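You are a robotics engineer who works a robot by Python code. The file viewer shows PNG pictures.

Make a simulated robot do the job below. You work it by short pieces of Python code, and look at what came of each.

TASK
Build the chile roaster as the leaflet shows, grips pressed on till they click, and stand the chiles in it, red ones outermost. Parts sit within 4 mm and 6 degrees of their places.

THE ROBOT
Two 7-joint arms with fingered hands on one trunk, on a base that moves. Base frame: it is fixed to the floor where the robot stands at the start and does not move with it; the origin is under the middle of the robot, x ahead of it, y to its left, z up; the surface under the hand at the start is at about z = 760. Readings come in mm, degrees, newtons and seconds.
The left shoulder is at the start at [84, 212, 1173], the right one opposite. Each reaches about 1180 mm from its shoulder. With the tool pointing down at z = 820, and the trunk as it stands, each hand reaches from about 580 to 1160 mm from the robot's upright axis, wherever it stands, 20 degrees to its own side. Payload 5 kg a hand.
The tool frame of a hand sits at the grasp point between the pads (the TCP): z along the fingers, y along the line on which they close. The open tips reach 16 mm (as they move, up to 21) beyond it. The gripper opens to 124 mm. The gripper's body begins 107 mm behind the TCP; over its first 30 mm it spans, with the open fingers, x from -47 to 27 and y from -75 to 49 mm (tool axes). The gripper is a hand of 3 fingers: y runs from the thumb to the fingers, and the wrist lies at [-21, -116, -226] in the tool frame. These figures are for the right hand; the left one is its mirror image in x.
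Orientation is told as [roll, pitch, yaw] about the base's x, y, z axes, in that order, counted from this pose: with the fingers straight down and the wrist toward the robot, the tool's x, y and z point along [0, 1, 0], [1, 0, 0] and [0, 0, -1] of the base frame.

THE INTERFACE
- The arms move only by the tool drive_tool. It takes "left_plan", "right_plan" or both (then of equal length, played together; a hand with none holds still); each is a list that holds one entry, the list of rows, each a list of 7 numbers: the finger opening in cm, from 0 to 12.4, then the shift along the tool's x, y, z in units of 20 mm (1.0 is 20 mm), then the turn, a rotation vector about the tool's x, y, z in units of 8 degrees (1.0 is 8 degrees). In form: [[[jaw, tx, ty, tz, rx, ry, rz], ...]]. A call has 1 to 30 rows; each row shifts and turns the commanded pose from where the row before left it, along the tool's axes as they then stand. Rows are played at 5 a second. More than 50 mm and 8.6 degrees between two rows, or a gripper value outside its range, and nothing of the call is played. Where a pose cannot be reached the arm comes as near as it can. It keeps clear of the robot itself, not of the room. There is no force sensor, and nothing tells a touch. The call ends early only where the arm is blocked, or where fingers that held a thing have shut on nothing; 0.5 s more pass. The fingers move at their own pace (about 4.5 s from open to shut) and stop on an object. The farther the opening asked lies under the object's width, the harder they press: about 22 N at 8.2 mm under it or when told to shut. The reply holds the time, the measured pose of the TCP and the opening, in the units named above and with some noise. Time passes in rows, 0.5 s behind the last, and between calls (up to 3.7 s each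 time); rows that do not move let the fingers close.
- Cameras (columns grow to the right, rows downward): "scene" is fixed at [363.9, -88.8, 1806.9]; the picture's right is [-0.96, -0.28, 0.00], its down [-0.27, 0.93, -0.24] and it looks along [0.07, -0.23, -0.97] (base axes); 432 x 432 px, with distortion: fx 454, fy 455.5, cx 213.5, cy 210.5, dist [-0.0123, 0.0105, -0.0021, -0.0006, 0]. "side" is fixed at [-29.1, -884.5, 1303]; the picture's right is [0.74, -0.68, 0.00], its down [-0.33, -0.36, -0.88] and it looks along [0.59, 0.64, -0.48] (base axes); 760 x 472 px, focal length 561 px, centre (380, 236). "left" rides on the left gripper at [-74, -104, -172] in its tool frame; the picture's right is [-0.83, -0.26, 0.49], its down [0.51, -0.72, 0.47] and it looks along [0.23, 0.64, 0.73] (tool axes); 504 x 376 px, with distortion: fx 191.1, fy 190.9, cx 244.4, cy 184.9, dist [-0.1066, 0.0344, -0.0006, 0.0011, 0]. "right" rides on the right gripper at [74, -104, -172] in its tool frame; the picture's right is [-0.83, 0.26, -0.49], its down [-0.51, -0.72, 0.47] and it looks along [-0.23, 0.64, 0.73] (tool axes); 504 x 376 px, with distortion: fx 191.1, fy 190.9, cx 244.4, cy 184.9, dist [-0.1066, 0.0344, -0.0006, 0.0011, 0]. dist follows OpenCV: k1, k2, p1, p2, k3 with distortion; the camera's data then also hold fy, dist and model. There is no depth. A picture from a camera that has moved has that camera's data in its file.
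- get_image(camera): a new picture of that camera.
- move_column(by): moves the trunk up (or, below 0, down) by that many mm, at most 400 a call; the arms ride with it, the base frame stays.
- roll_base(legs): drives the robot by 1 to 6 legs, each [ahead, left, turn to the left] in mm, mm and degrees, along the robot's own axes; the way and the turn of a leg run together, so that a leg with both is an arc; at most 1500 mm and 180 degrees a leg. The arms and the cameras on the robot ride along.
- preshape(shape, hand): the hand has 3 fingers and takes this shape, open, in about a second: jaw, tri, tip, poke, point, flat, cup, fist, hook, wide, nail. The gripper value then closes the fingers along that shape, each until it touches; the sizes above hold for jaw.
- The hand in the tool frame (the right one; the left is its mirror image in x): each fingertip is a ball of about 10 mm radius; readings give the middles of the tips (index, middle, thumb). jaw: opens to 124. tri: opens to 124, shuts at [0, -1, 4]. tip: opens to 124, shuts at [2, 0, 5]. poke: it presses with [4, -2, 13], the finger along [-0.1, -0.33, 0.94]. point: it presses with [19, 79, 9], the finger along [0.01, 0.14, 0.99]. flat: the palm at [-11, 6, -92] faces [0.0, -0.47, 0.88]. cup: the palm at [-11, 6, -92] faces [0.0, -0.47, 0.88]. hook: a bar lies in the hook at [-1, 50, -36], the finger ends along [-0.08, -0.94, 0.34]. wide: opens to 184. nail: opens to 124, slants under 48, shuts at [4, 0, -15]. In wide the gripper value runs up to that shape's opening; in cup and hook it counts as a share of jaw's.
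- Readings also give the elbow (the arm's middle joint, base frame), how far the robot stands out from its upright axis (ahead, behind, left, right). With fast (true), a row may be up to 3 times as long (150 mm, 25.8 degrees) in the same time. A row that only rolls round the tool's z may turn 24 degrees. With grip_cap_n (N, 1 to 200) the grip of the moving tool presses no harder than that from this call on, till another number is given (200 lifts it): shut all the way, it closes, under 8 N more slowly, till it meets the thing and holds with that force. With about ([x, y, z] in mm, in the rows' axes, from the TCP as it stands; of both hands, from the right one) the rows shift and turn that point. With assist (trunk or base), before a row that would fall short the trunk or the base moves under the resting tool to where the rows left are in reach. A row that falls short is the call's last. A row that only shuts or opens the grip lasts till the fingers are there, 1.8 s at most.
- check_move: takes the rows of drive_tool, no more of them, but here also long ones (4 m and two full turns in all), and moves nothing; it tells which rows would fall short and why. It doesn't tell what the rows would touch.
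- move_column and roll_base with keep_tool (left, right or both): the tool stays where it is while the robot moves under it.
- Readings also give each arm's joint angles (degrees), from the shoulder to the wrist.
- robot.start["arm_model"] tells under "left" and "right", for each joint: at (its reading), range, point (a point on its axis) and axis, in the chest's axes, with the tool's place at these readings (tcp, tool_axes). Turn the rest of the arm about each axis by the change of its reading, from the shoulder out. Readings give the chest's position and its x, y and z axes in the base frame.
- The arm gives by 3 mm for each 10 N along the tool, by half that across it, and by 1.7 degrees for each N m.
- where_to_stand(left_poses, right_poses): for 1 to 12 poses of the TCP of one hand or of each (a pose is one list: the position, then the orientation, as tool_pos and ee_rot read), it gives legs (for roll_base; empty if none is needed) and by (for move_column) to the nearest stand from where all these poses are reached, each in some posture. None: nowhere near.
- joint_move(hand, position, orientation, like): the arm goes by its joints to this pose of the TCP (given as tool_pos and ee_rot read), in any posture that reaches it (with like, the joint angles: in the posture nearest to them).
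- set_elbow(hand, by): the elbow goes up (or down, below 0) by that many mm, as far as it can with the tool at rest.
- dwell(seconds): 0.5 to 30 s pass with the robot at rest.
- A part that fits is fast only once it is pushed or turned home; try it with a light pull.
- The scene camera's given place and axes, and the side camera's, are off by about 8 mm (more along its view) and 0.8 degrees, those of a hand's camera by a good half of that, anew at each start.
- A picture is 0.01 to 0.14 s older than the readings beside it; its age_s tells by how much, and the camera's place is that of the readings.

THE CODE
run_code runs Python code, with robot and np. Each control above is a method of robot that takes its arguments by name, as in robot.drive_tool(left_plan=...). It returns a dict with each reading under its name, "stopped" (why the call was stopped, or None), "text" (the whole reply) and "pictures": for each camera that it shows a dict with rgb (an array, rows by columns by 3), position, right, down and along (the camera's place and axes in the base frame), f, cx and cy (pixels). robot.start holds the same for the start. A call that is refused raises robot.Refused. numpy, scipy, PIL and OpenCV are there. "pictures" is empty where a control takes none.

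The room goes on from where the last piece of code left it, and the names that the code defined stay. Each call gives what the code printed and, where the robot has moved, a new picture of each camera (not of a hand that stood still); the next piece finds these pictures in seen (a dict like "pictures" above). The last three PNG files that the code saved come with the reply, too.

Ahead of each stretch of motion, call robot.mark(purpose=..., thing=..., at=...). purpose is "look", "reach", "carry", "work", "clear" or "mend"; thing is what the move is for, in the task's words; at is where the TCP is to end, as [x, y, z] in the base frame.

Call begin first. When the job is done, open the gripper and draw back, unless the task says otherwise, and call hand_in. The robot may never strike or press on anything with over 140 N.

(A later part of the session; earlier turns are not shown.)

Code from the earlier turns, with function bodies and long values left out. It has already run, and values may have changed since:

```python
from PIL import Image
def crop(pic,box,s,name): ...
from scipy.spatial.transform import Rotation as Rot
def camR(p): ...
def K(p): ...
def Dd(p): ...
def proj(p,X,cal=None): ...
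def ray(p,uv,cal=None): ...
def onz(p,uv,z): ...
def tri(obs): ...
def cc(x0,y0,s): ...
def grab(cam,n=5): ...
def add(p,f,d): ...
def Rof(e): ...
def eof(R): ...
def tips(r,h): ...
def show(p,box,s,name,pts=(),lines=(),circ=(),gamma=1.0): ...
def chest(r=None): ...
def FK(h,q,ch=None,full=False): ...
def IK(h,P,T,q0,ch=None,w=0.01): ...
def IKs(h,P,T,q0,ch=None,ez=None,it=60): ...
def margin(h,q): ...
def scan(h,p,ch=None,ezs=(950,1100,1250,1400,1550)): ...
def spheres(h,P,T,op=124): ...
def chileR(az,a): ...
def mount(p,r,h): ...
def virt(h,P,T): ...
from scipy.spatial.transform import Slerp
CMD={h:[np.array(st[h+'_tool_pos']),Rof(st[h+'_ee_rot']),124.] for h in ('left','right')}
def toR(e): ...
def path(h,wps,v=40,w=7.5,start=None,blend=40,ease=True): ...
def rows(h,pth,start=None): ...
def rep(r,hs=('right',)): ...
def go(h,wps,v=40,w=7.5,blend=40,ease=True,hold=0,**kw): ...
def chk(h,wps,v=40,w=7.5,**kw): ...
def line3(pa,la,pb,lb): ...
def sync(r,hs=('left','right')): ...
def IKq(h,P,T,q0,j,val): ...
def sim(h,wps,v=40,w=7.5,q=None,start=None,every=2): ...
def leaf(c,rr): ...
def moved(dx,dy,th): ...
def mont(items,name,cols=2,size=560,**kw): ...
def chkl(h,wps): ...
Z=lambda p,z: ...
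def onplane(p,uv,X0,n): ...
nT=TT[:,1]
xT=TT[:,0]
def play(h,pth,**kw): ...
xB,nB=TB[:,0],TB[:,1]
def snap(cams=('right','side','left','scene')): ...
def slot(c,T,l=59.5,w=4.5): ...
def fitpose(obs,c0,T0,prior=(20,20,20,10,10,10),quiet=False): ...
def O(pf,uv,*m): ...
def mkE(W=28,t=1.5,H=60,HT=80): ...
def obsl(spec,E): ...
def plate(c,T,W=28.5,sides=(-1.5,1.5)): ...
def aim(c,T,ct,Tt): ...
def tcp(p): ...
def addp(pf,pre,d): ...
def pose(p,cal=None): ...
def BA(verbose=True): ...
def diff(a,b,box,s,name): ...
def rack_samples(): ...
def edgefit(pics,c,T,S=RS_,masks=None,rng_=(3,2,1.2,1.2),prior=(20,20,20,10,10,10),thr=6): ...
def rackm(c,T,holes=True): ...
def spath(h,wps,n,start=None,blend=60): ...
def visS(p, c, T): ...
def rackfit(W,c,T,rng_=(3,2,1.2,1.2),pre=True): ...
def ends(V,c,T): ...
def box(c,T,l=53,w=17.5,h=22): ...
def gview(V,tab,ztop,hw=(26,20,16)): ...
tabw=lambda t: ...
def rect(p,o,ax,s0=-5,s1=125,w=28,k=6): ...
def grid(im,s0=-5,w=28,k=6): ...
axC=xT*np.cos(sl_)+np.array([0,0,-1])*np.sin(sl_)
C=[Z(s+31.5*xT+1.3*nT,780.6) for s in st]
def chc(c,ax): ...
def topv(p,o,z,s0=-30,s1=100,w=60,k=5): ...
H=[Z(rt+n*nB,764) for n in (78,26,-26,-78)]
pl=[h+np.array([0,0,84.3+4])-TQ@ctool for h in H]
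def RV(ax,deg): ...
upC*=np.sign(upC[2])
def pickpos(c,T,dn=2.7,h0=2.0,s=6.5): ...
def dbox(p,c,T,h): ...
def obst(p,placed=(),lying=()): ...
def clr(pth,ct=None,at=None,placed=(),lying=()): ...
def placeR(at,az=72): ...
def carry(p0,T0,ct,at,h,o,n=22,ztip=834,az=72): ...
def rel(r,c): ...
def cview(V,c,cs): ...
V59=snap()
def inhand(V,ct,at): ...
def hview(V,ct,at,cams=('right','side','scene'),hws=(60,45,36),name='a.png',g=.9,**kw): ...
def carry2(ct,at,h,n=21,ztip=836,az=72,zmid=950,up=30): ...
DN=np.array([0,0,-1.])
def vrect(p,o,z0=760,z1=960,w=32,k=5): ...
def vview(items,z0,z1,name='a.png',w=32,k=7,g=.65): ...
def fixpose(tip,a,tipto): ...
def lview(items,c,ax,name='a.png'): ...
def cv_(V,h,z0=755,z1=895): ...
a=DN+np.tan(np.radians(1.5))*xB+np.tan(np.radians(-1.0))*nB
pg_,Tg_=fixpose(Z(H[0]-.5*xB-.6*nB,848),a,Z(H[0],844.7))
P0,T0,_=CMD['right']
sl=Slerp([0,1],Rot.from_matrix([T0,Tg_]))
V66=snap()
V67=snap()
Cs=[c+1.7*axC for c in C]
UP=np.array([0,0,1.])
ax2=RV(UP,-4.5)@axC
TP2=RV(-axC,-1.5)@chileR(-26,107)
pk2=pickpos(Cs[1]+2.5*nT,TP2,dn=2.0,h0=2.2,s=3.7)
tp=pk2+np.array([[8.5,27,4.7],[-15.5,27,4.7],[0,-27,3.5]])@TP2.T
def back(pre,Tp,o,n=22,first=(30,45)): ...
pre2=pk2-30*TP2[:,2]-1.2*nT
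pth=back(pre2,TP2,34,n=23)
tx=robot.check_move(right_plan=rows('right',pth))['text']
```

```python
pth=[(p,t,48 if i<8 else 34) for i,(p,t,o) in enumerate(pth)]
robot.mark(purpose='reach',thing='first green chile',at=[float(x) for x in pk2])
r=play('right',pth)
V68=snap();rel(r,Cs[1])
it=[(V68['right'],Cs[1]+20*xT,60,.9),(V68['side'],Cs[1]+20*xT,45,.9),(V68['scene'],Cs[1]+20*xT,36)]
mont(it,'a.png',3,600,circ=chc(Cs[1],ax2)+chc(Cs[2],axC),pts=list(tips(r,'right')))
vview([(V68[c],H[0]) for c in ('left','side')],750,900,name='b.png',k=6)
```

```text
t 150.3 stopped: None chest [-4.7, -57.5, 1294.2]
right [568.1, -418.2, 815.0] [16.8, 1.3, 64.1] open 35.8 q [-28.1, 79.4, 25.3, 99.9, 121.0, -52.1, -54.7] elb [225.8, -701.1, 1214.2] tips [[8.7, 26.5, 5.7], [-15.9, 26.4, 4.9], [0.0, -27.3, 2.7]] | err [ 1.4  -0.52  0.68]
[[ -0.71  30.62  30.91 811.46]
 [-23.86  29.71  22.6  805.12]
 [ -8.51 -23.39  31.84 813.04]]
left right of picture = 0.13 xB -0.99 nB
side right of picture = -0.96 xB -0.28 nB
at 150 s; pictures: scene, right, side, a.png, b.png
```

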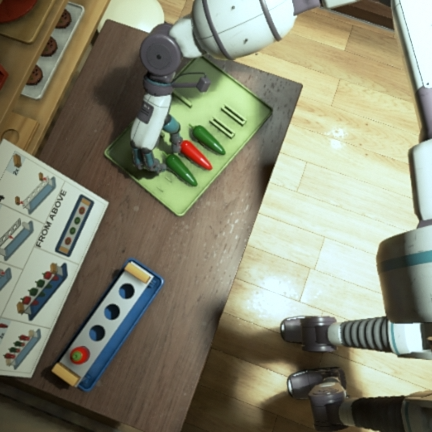

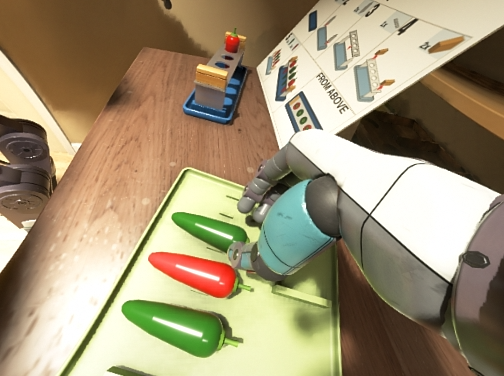

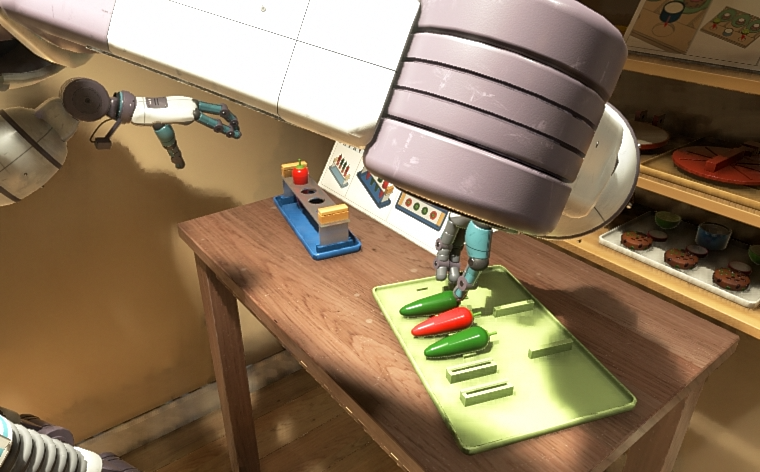

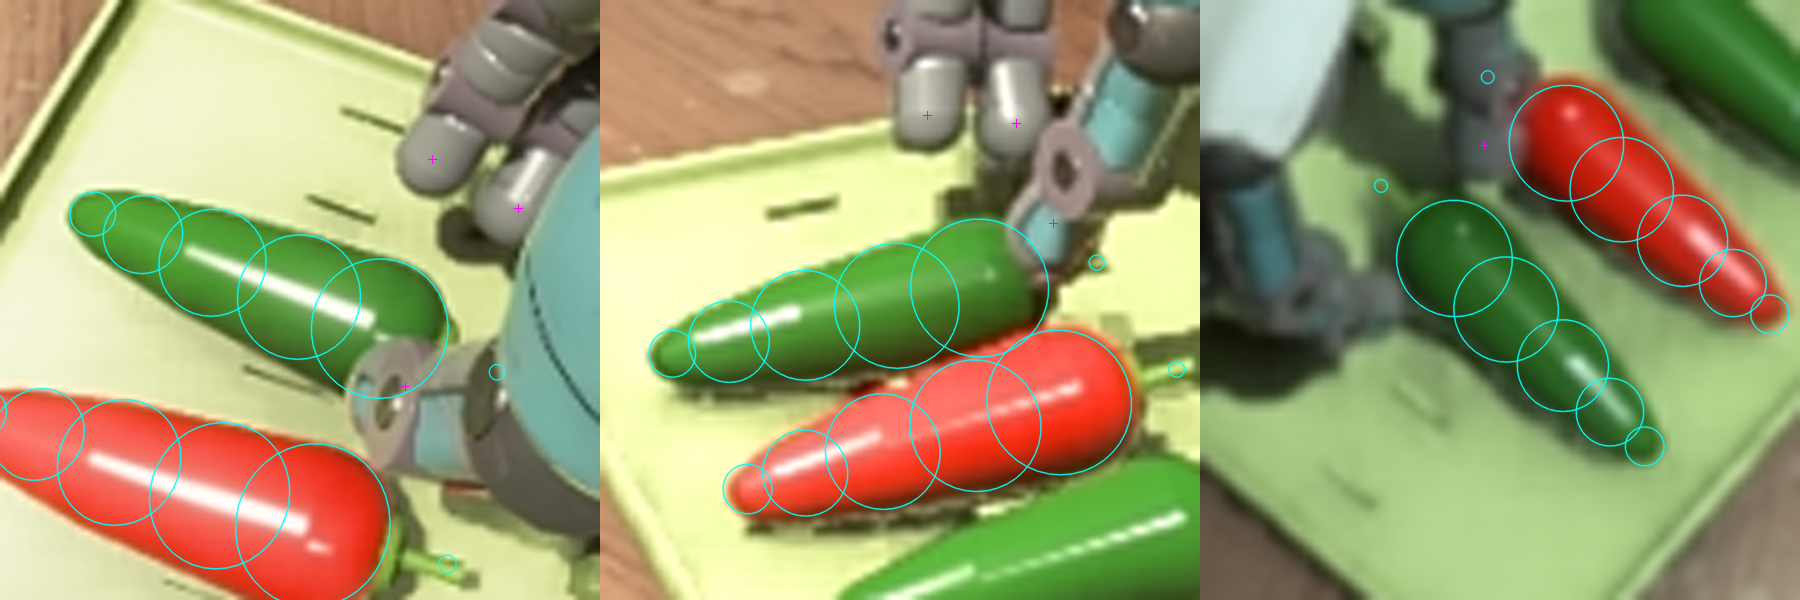

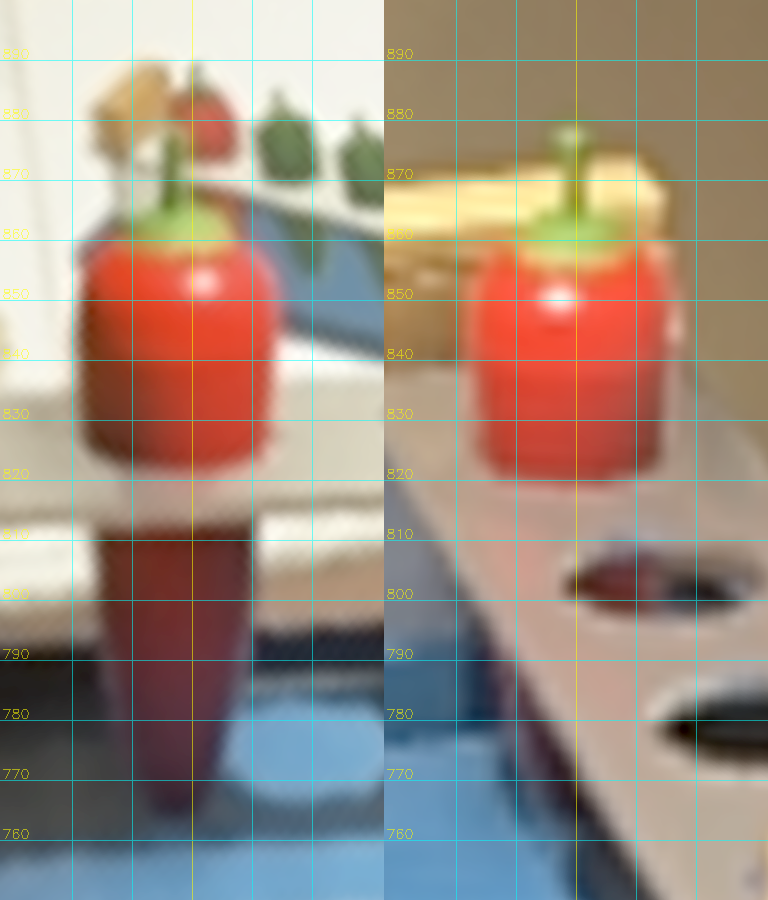

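```python
pk2c=pk2+0.8*xT-[0,0,1.3];z=TP2[:,2]
r=play('right',[(pk2c-21*z-1.1*nT,TP2,34),(pk2c-11*z-1.0*nT,TP2,34),(pk2c-4*z-.5*nT,TP2,34),(pk2c-.3*nT,TP2,34)])
V69=snap();rel(r,Cs[1])
it=[(V69['right'],Cs[1]+20*xT,60,.9),(V69['side'],Cs[1]+20*xT,45,.9),(V69['scene'],Cs[1]+20*xT,36)]
mont(it,'a.png',3,600,circ=chc(Cs[1],ax2)+chc(Cs[2],axC),pts=list(tips(r,'right')))
```

```text
t 151.6 stopped: None chest [-4.7, -56.9, 1293.4]
right [560.4, -413.8, 788.1] [16.5, 1.7, 64.2] open 35.5 q [-28.4, 82.1, 20.3, 99.4, 124.4, -47.1, -58.0] elb [241.7, -695.8, 1225.6] tips [[8.7, 26.5, 5.7], [-15.9, 26.4, 4.9], [-1.3, -28.1, 3.1]] | err [ 2.25 -0.45  3.76]
[[ 10.39  31.42   4.61 784.32]
 [-12.8   30.51  -3.58 778.11]
 [  1.42 -23.42   5.13 785.59]]
at 152 s; pictures: scene, right, side, a.png
```

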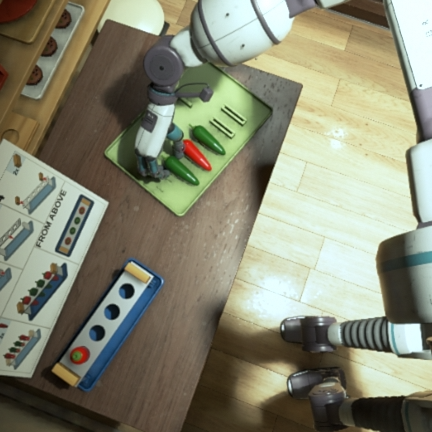

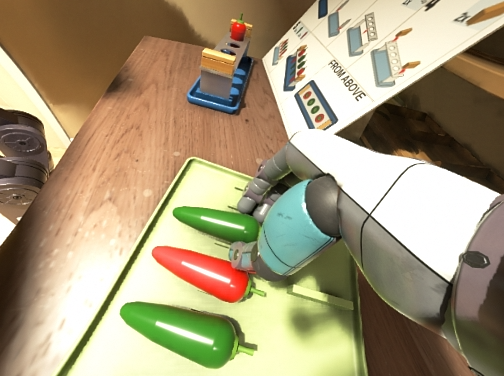

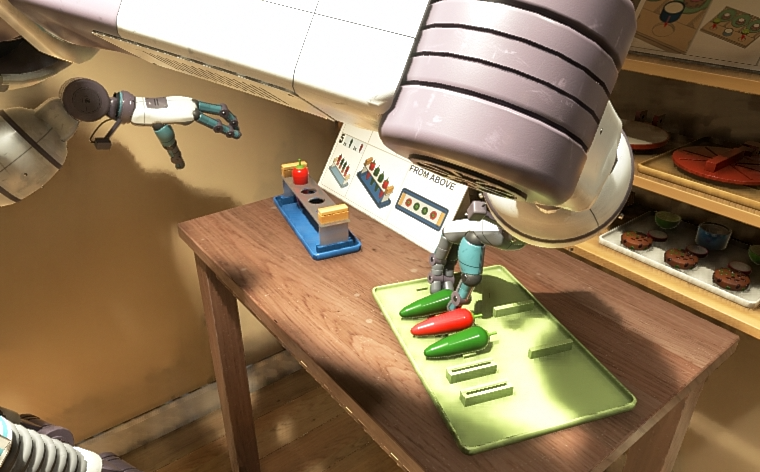

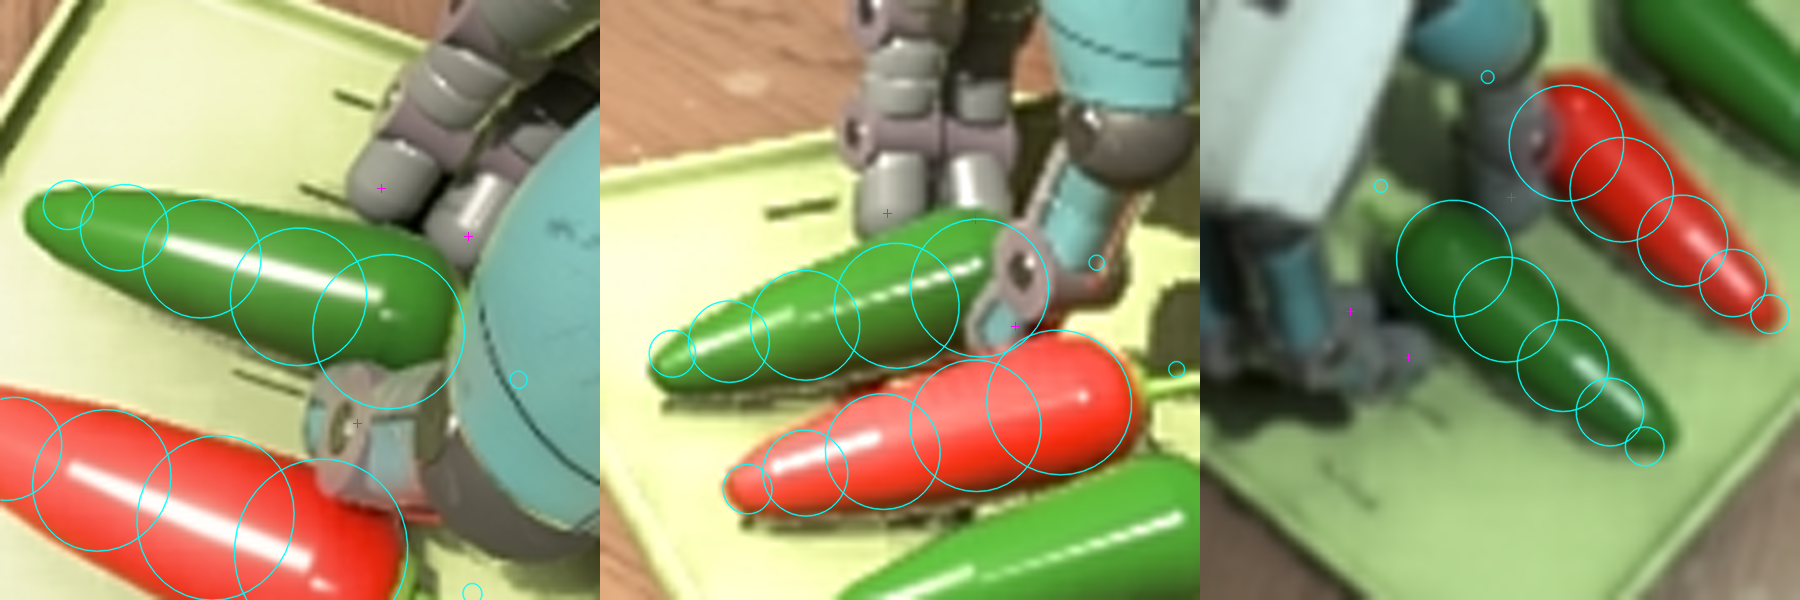

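```python
lview([V69['right'],V69['side'],V69['scene']],Cs[1],axC)
```

```text
right down in picture = -0.91 nT -0.41 up
side down in picture = -0.63 nT -0.77 up
scene down in picture = -0.98 nT +0.21 up
at 152 s; pictures: a.png
```

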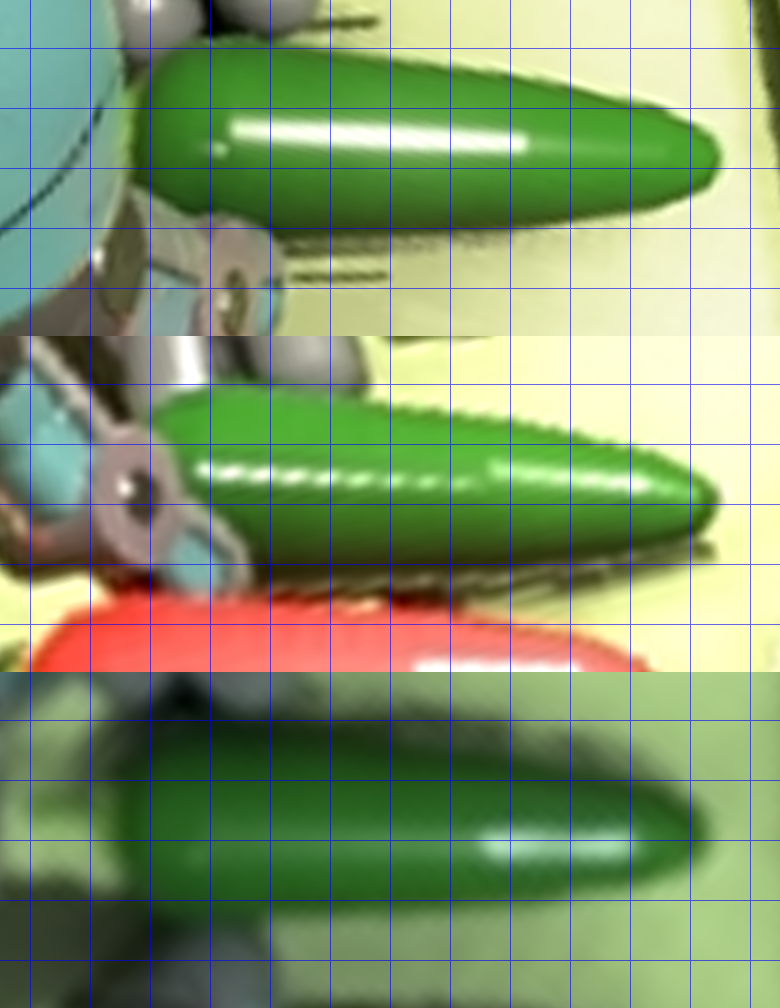

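```python
c2=Cs[1]+2*axC+4.7*nT
TP2b=RV(UP,2.5)@TP2;pk2d=pk2c+0.4*nT+4.0*xT-[0,0,0.2]
r=play('right',[(pk2d,TP2b,34)]);rel(r,c2)
tp=tips(r,'right');si=(tp[0]-c2)@axC
if 9.8<si<13.5:
    r=play('right',[(pk2d,TP2b,0)],grip_cap_n=8);rel(r,c2)
    p=np.array(r['right_tool_pos']);T=Rof(r['right_ee_rot']);ct2=T.T@(c2-p);at2=T.T@(RV(UP,2)@axC);print(ct2,at2)
    V70=snap()
    robot.mark(purpose='carry',thing='first green chile to the far inner hole',at=[float(x) for x in pl[1]])
    r=play('right',[(pk2d+[0,0,dz],TP2b,0) for dz in (6,16,30,40)])
    V71=snap();hview(V71,ct2,at2)
    Image.fromarray(np.hstack([show(V['right'],(165,180,285,280),7,None) for V in (V70,V71)])).save('b.png')
```

```text
t 152.3 stopped: None chest [-4.6, -56.7, 1293.2]
right [556.2, -412.1, 786.2] [16.5, 1.3, 66.3] open 33.2 q [-27.6, 82.6, 18.8, 99.4, 125.4, -47.6, -60.4] elb [243.6, -699.8, 1227.1] tips [[8.7, 26.5, 5.7], [-15.8, 25.2, 3.5], [0.0, -26.6, 3.4]] | err [ 1.4  -1.03  2.06]
[[ 14.01  26.21   3.36 782.61]
 [ -9.63  25.05  -3.46 777.79]
 [  4.42 -26.79   3.49 783.54]]
at 152 s; pictures: scene, right, side
```

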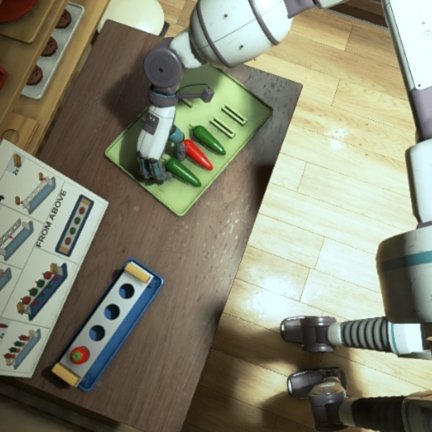

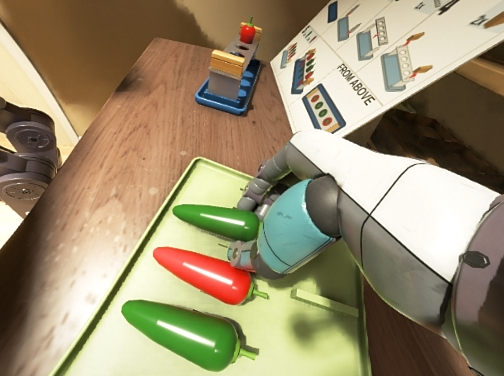

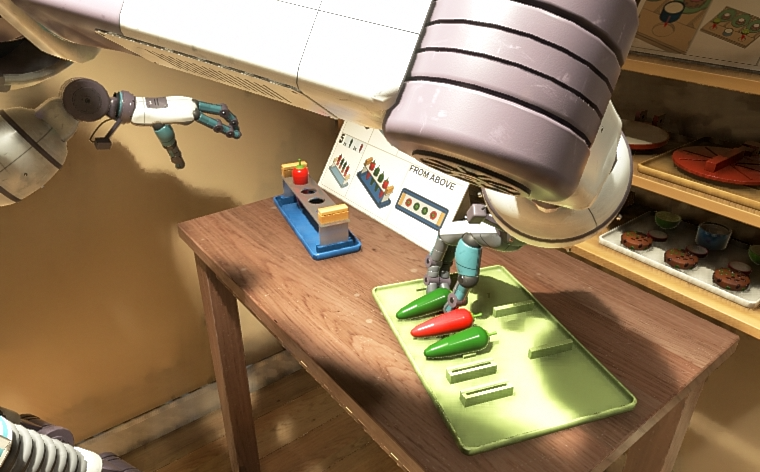

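```python
V70=snap()
lview([V70['right'],V70['side'],V70['scene']],Cs[1],axC);rel(r,Cs[1])
Image.fromarray(np.hstack([show(V['right'],(165,180,285,280),5,None) for V in (V59,V69,V70)])).save('b.png')
```

```text
right down in picture = -0.91 nT -0.42 up
side down in picture = -0.63 nT -0.77 up
scene down in picture = -0.98 nT +0.21 up
[[ 16.01  30.91   3.36 782.61]
 [ -7.63  29.75  -3.46 777.79]
 [  6.42 -22.09   3.49 783.54]]
at 152 s; pictures: a.png, b.png
```

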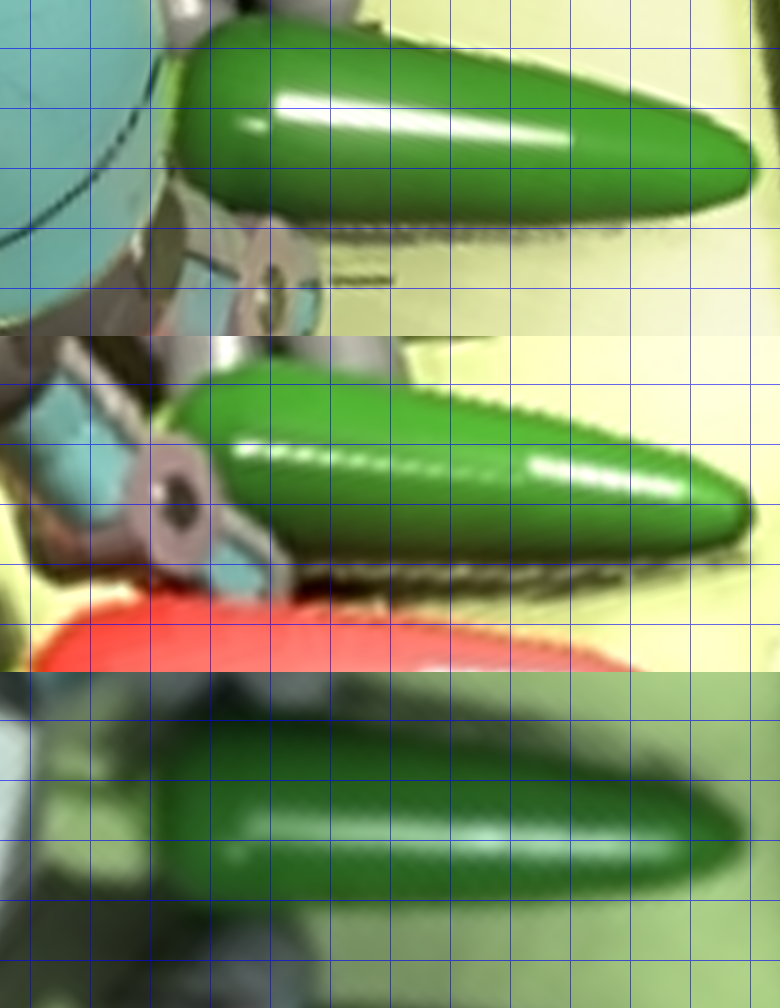

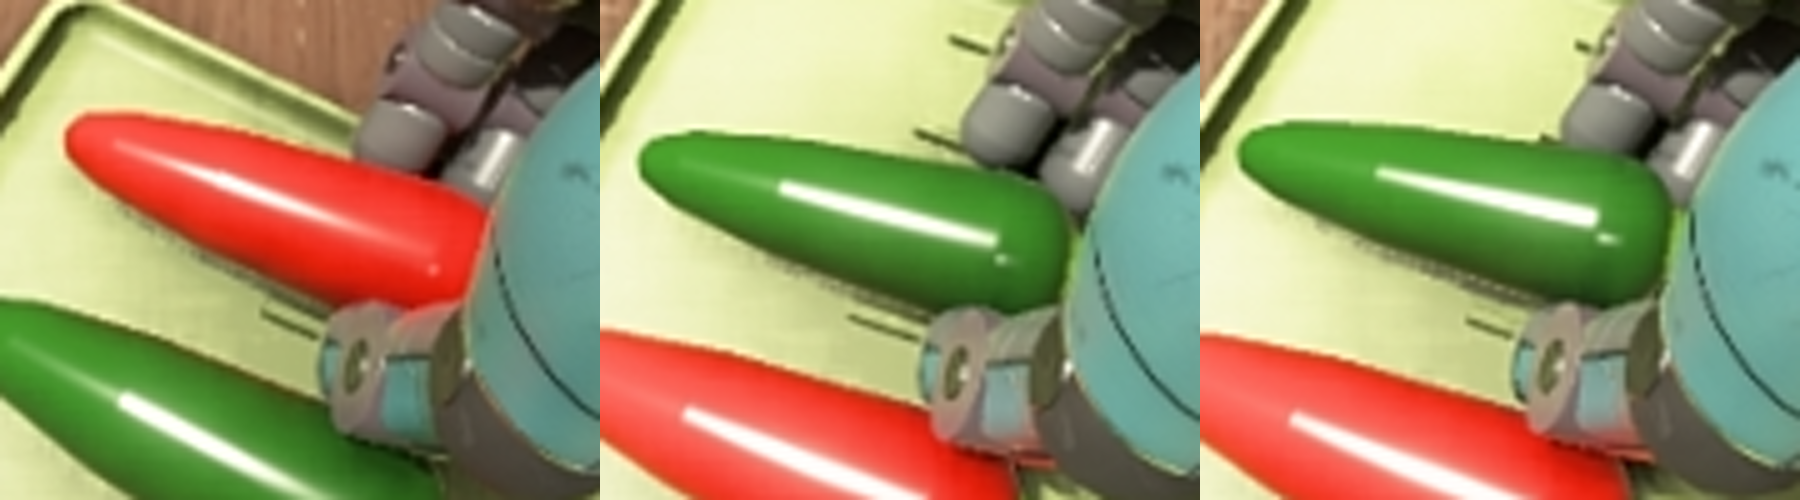

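```python
pk2e=pk2d+5.0*xT-0.7*nT
r=play('right',[(pk2d+[0,0,9],TP2b,34),(pk2d+2*xT+[0,0,17],TP2b,34),(pk2e+[0,0,17],TP2b,34)])
V71=snap();lview([V71['right'],V71['side'],V71['scene']],Cs[1],axC);rel(r,Cs[1])
lview([V71['right'],V71['side'],V71['scene']],Cs[2],axC,'b.png')
```

```text
t 153.4 stopped: None chest [-4.7, -57.0, 1293.2]
right [550.3, -410.0, 800.4] [16.7, 1.2, 66.5] open 34.7 q [-29.3, 79.7, 24.0, 101.4, 121.1, -50.7, -56.7] elb [223.3, -701.4, 1217.1] tips [[8.7, 26.5, 5.7], [-16.5, 27.5, 5.1], [1.3, -27.9, 3.6]] | err [ 0.35 -0.35 -0.74]
right down in picture = -0.92 nT -0.40 up
side down in picture = -0.63 nT -0.77 up
scene down in picture = -0.98 nT +0.21 up
[[ 21.14  30.36  18.12 796.89]
 [ -2.51  31.56   9.42 790.2 ]
 [ 12.63 -23.91  18.43 797.91]]
right down in picture = -0.98 nT -0.20 up
side down in picture = -0.66 nT -0.75 up
scene down in picture = -0.97 nT +0.25 up
at 153 s; pictures: scene, right, side, a.png, b.png
```

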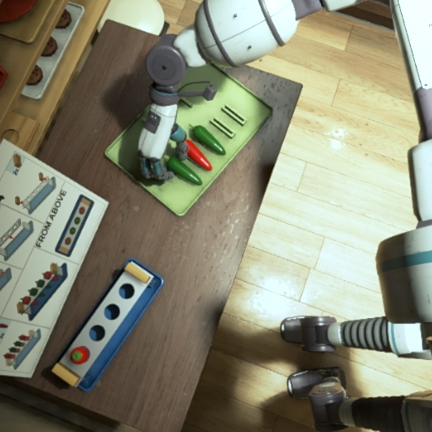

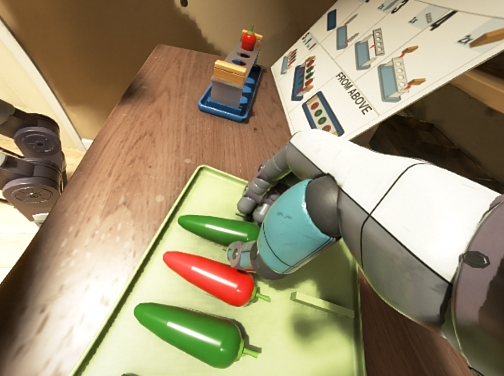

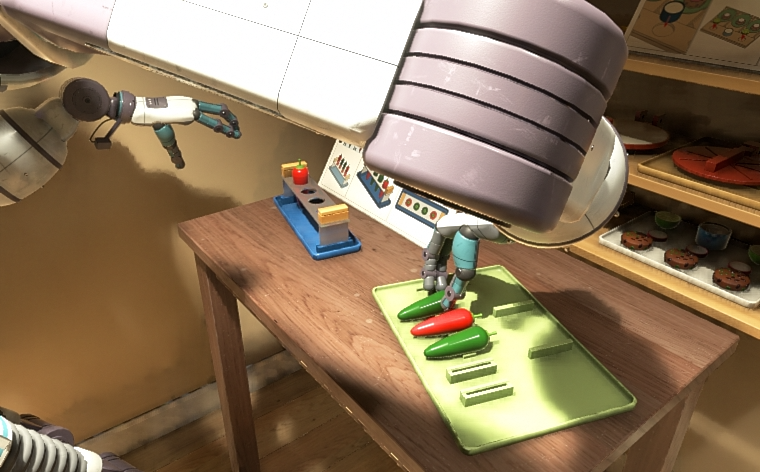

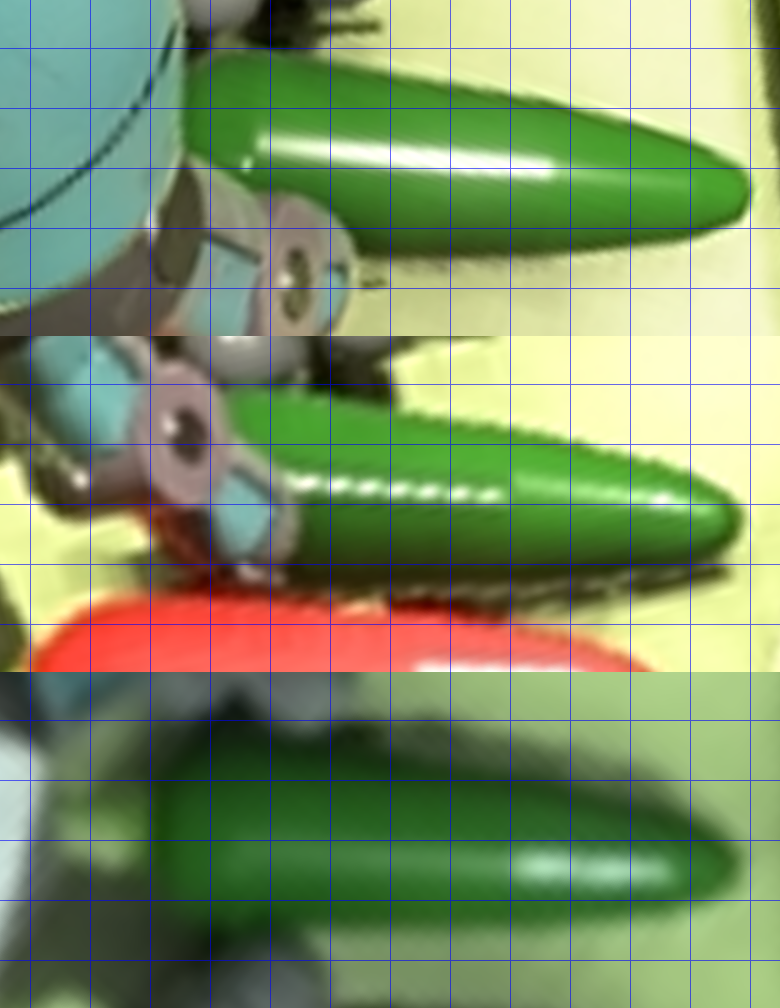

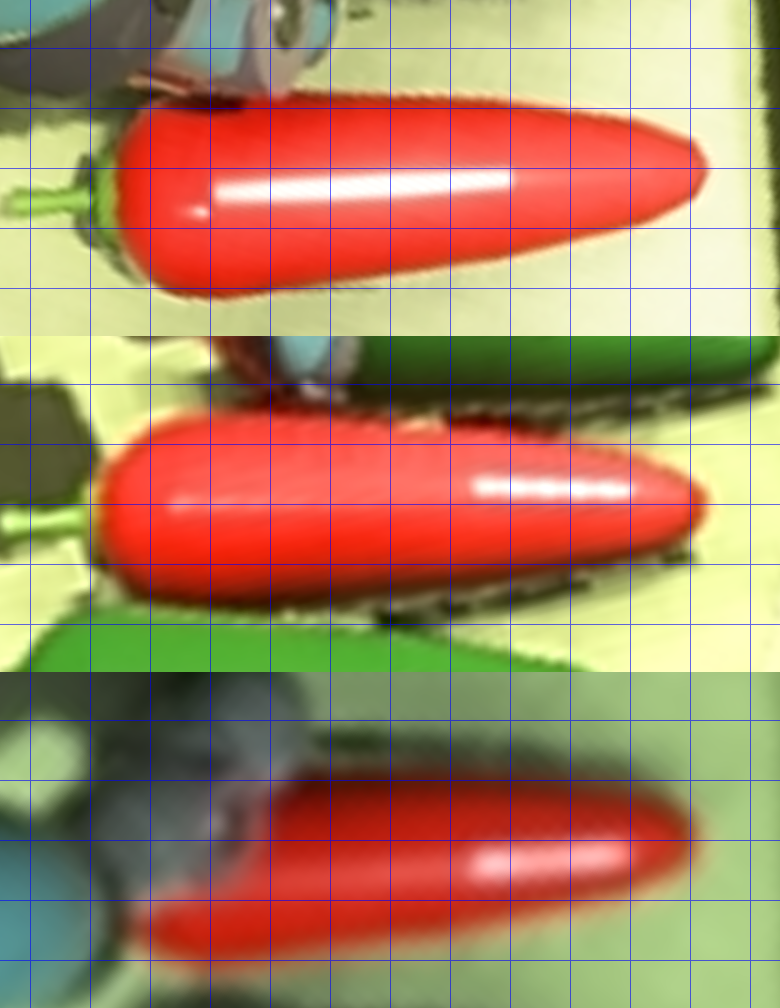

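```python
c2=Z(Cs[1]+6.8*xT+2.3*nT,780.5);ax2=RV(UP,4.1)@axC
TP2c=RV(UP,2)@TP2b;pk2f=pk2e-1.3*xT-1.2*nT-[0,0,.3]
r=play('right',[(pk2f+[0,0,11],TP2c,34),(pk2f+[0,0,4],TP2c,34),(pk2f,TP2c,34)])
def rel2(r,c,ax):
    n=np.cross(ax,UP);n/=np.linalg.norm(n);n*=np.sign(n@nT);u=np.cross(ax,n);u*=np.sign(u[2])
    tp=tips(r,'right');print(np.c_[(tp-c)@ax,(tp-c)@n,(tp-c)@u,tp[:,2]])
rel2(r,c2,ax2)
V72=snap();lview([V72['right'],V72['side'],V72['scene']],c2,ax2)
```

```text
t 154.5 stopped: None chest [-4.6, -57.2, 1294.4]
right [552.9, -411.2, 786.8] [16.7, 1.9, 68.7] open 34.9 q [-25.9, 83.5, 16.2, 99.1, 125.9, -48.5, -62.0] elb [246.1, -698.2, 1231.6] tips [[8.7, 26.5, 5.7], [-16.8, 27.1, 4.2], [0.8, -26.6, 3.6]] | err [2.26 0.08 2.96]
[[ 11.66  28.5    3.45 782.96]
 [-12.62  28.43  -4.52 777.06]
 [  4.41 -24.72   4.35 784.47]]
right down in picture = -0.90 nT -0.43 up
side down in picture = -0.64 nT -0.76 up
scene down in picture = -0.97 nT +0.22 up
at 155 s; pictures: scene, right, side, a.png
```

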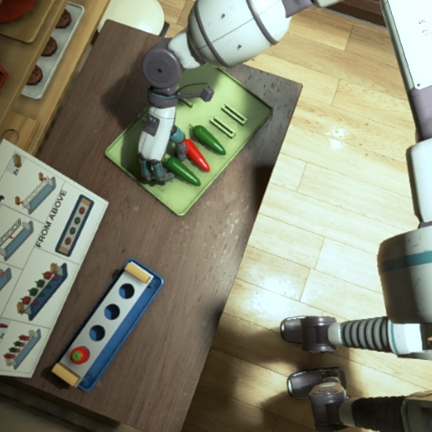

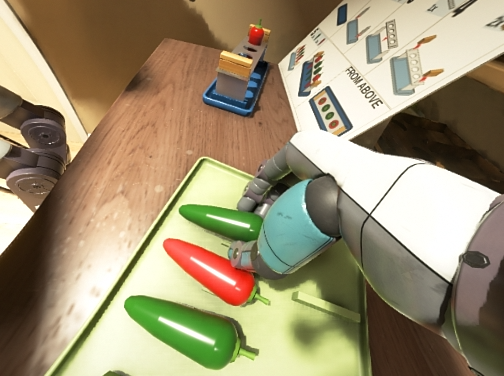

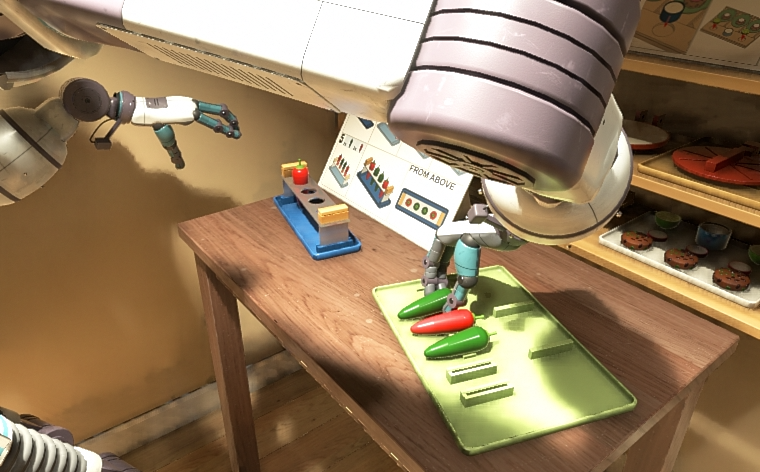

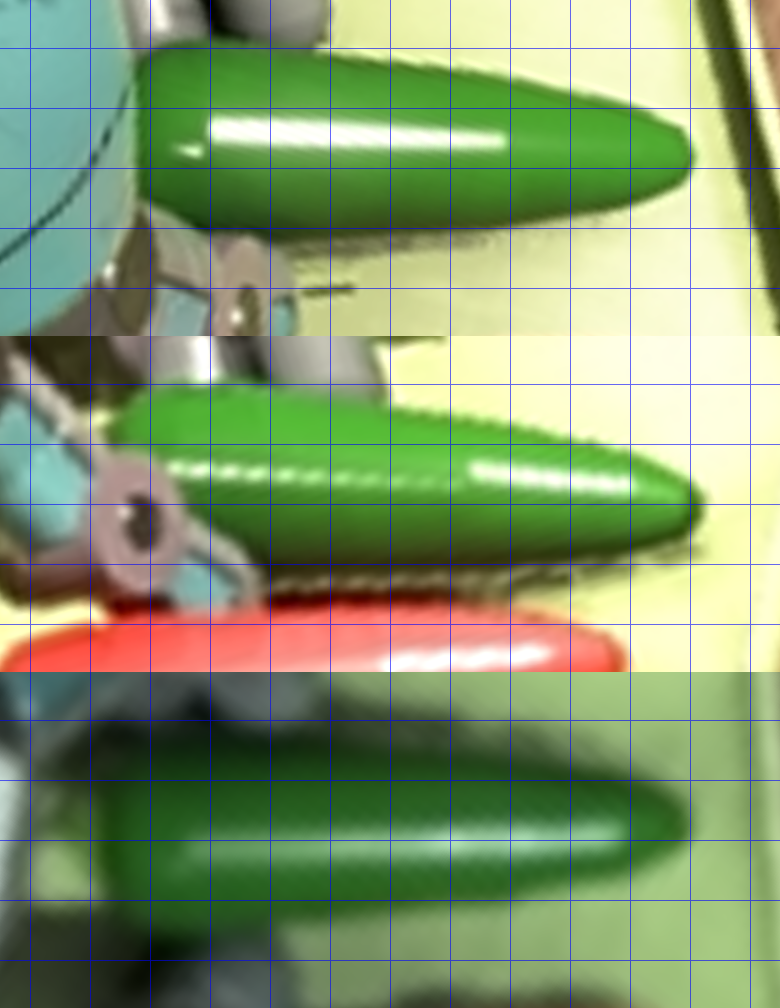

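```python
r=play('right',[(pk2f,TP2c,0)],grip_cap_n=8);rel2(r,c2,ax2)
p=np.array(r['right_tool_pos']);T=Rof(r['right_ee_rot']);ct2=T.T@(c2-1.5*ax2+2*nT+[0,0,1.5]-p);at2=T.T@(ax2-.02*UP);print(ct2,at2)
V73=snap()
robot.mark(purpose='carry',thing='first green chile to the far inner hole',at=[float(x) for x in pl[1]])
r=play('right',[(pk2f+[0,0,dz],TP2c,0) for dz in (7,17,31,42)])
V74=snap();hview(V74,ct2,at2)
Image.fromarray(np.hstack([show(V['right'],(165,180,285,280),5,None) for V in (V72,V73,V74)])).save('b.png')
```

```text
t 155.8 stopped: None chest [-4.0, -57.2, 1295.9]
right [551.1, -412.4, 784.3] [16.8, 1.3, 68.5] open 30.3 q [-25.7, 83.0, 16.2, 99.0, 126.1, -48.6, -62.6] elb [244.8, -694.9, 1231.3] tips [[8.0, 23.1, 4.6], [-15.8, 23.1, 3.9], [0.4, -26.5, 2.8]] | err [ 0.46 -1.12  0.46]
[[ 12.04  23.43   2.2  781.69]
 [-10.33  22.76  -5.91 775.48]
 [  5.34 -26.34   2.29 782.34]]
[-5.71  1.98  0.5 ] [ 0.92 -0.02  0.39]
t 157.1 stopped: None chest [-3.6, -57.3, 1295.9]
right [552.8, -412.0, 826.4] [16.7, 1.3, 68.4] open 29.6 q [-28.5, 78.2, 27.3, 102.1, 119.0, -55.6, -55.5] elb [218.1, -706.1, 1209.5] tips [[9.0, 22.8, 5.4], [-15.3, 22.5, 5.0], [-0.4, -27.0, 3.1]] | err [ 2.16 -0.72  0.56]
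at 157 s; pictures: scene, right, side, a.png, b.png
```

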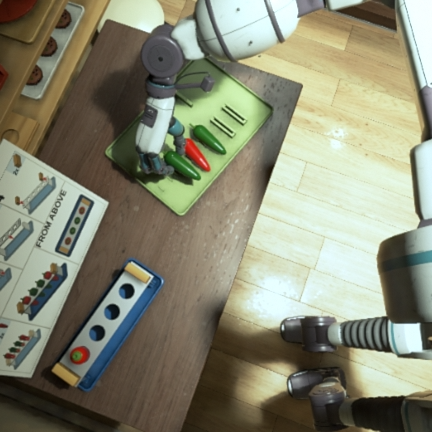

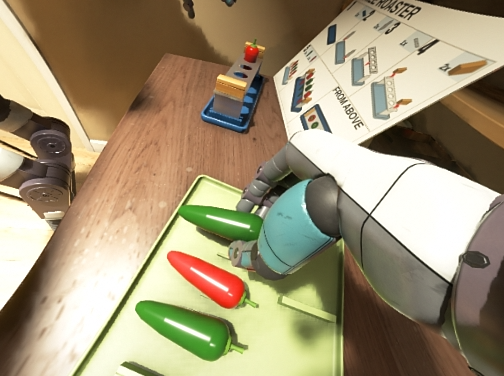

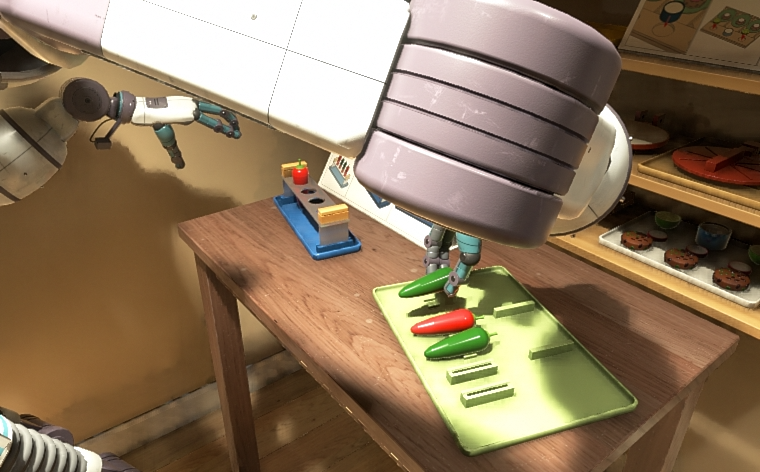

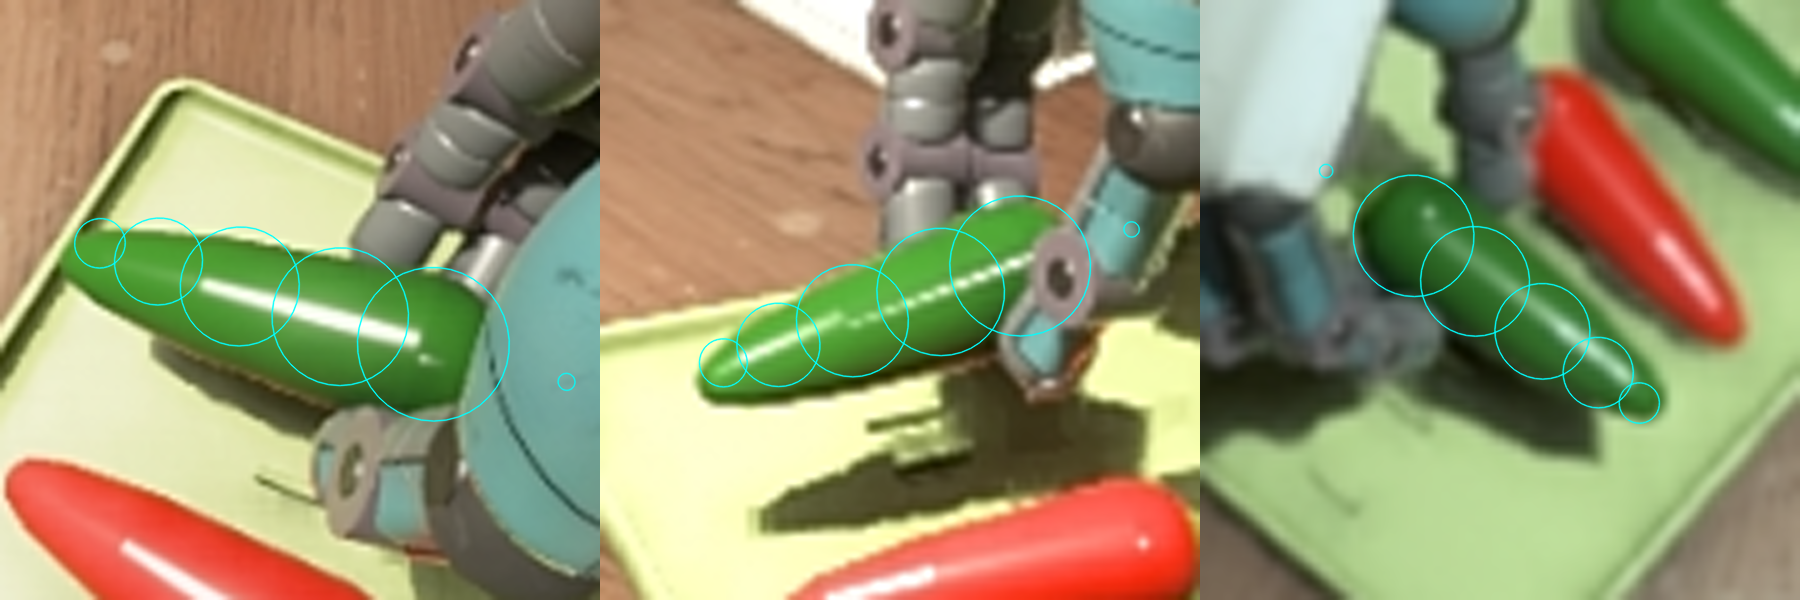

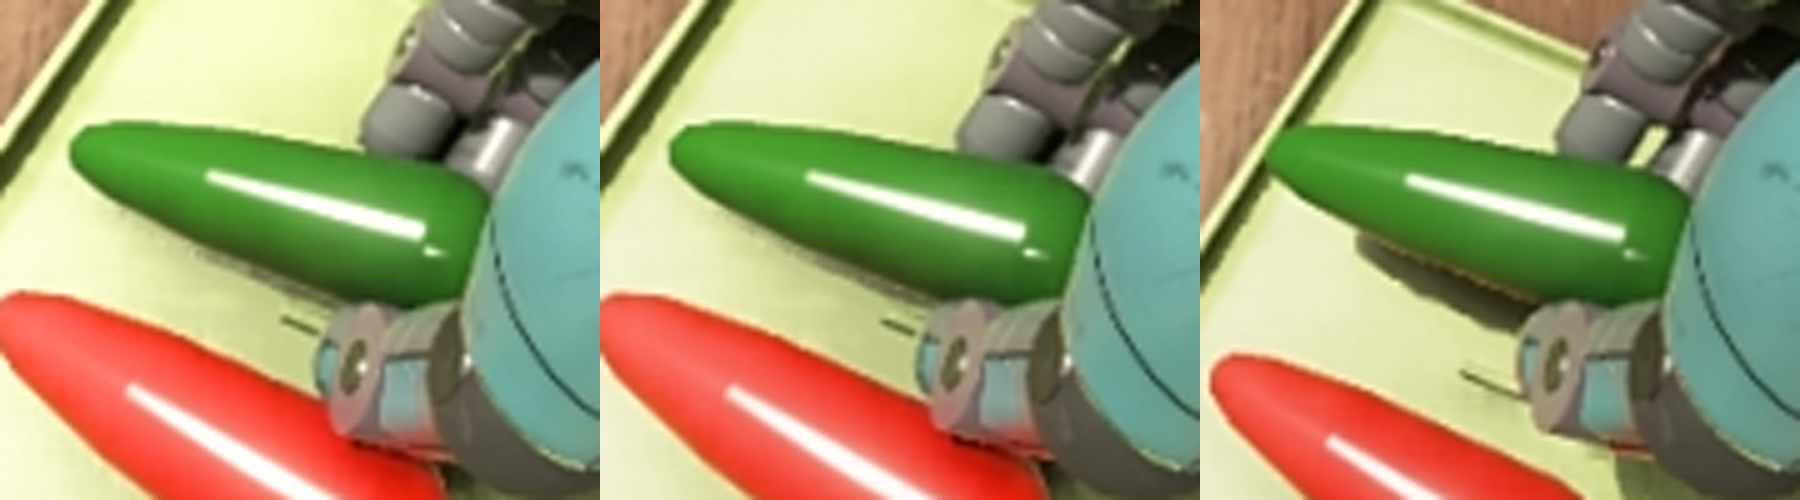

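```python
F=hview(V74,ct2,at2)
def fit2(V,F,tipuv,shuv):
    def tr(uvs):
        A=np.zeros((3,3));b=np.zeros(3)
        for (p,f),uv in zip(F,uvs):
            t,d=ray(p,np.array(f(*uv)));d=d/np.linalg.norm(d);M=np.eye(3)-np.outer(d,d);A+=M;b+=M@t
        return np.linalg.solve(A,b)
    t,s=tr(tipuv),tr(shuv);a=(t-s)/np.linalg.norm(t-s);print('len',np.linalg.norm(t-s))
    p=np.array(V['r']['right_tool_pos']);T=Rof(V['r']['right_ee_rot']);return T.T@(t-77*a-p),T.T@a
ct2,at2=fit2(V74,F,[(88,255),(723,377),(1645,401)],[(425,347),(1017,274),(1420,238)]);print(ct2,at2)
pth=carry2(ct2,at2,H[1],n=21,ztip=834.5,zmid=946,up=22)
clr(pth,ct2,at2,placed=H[:1],lying=Cs[2:])
tx=robot.check_move(right_plan=rows('right',pth+[(pth[-1][0]-[0,0,73],pth[-1][1],0)]))['text'];print(tx)
tx2=robot.check_move(right_plan=rows('right',pth))['text'];print(tx2)
```

```text
len 77.06049472099059
[-4.93  1.1   2.4 ] [ 0.92 -0.04  0.4 ]
 0 [ 551. -408.  828.] hand 27 chile#2  chile 37 chile
 1 [ 552. -399.  832.] hand 35 chile#2  chile 45 table  step 10 3.2
 2 [ 554. -382.  841.] hand 52 chile#2  chile 51 table  step 19 6.0
 3 [ 556. -362.  851.] hand 69 chile#5  chile 57 table  step 22 6.8
 4 [ 558. -343.  861.] hand 79 table#2  chile 62 table  step 22 6.8
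 5 [ 560. -323.  871.] hand 88 table#2  chile 67 table  step 22 6.8
 6 [ 562. -304.  881.] hand 97 table#2  chile 72 table  step 22 6.8
 7 [ 564. -285.  891.] hand 100 grip#1  chile 77 table  step 22 6.8
 8 [ 566. -265.  901.] hand 89 grip#1  chile 82 table  step 22 6.8
 9 [ 568. -246.  910.] hand 82 grip#0  chile 84 grip  step 22 6.8
10 [ 570. -227.  920.] hand 78 grip#0  chile 70 grip  step 22 6.8
11 [ 572. -207.  930.] hand 78 grip#0  chile 57 grip  step 22 6.8
12 [ 574. -188.  940.] hand 82 grip#0  chile 44 grip  step 22 6.8
13 [ 576. -163.  945.] hand 82 grip#2  chile 27 grip  step 25 6.8
14 [ 579. -133.  944.] hand 80 grip#2  chile 19 grip  step 30 6.8
15 [ 582. -102.  942.] hand 85 grip#2  chile 32 grip  step 31 6.8
16 [585. -71. 940.] hand 94 grip#5  chile 36 rack  step 31 6.8
17 [588. -40. 939.] hand 94 chile#0  chile 34 rack  step 31 6.8
18 [591. -17. 931.] hand 72 chile#0  chile 26 rack  step 25 4.5
19 [592.  -8. 921.] hand 60 chile#0  chile 16 rack  step 14 1.0
20 [593.  -5. 915.] hand 56 chile#0  chile 10 rack  step 6 0.0
every row is in reach
right fingertips at the last pose, as now bent (base frame): [[572.0, 3.0, 834.0], [576.0, 12.0, 856.0], [620.0, -12.0, 841.0]]
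every row is in reach
right fingertips at the last pose, as now bent (base frame): [[572.0, 3.0, 907.0], [575.0, 11.0, 929.0], [620.0, -12.0, 914.0]]
at 157 s; pictures: scene, side, a.png
```

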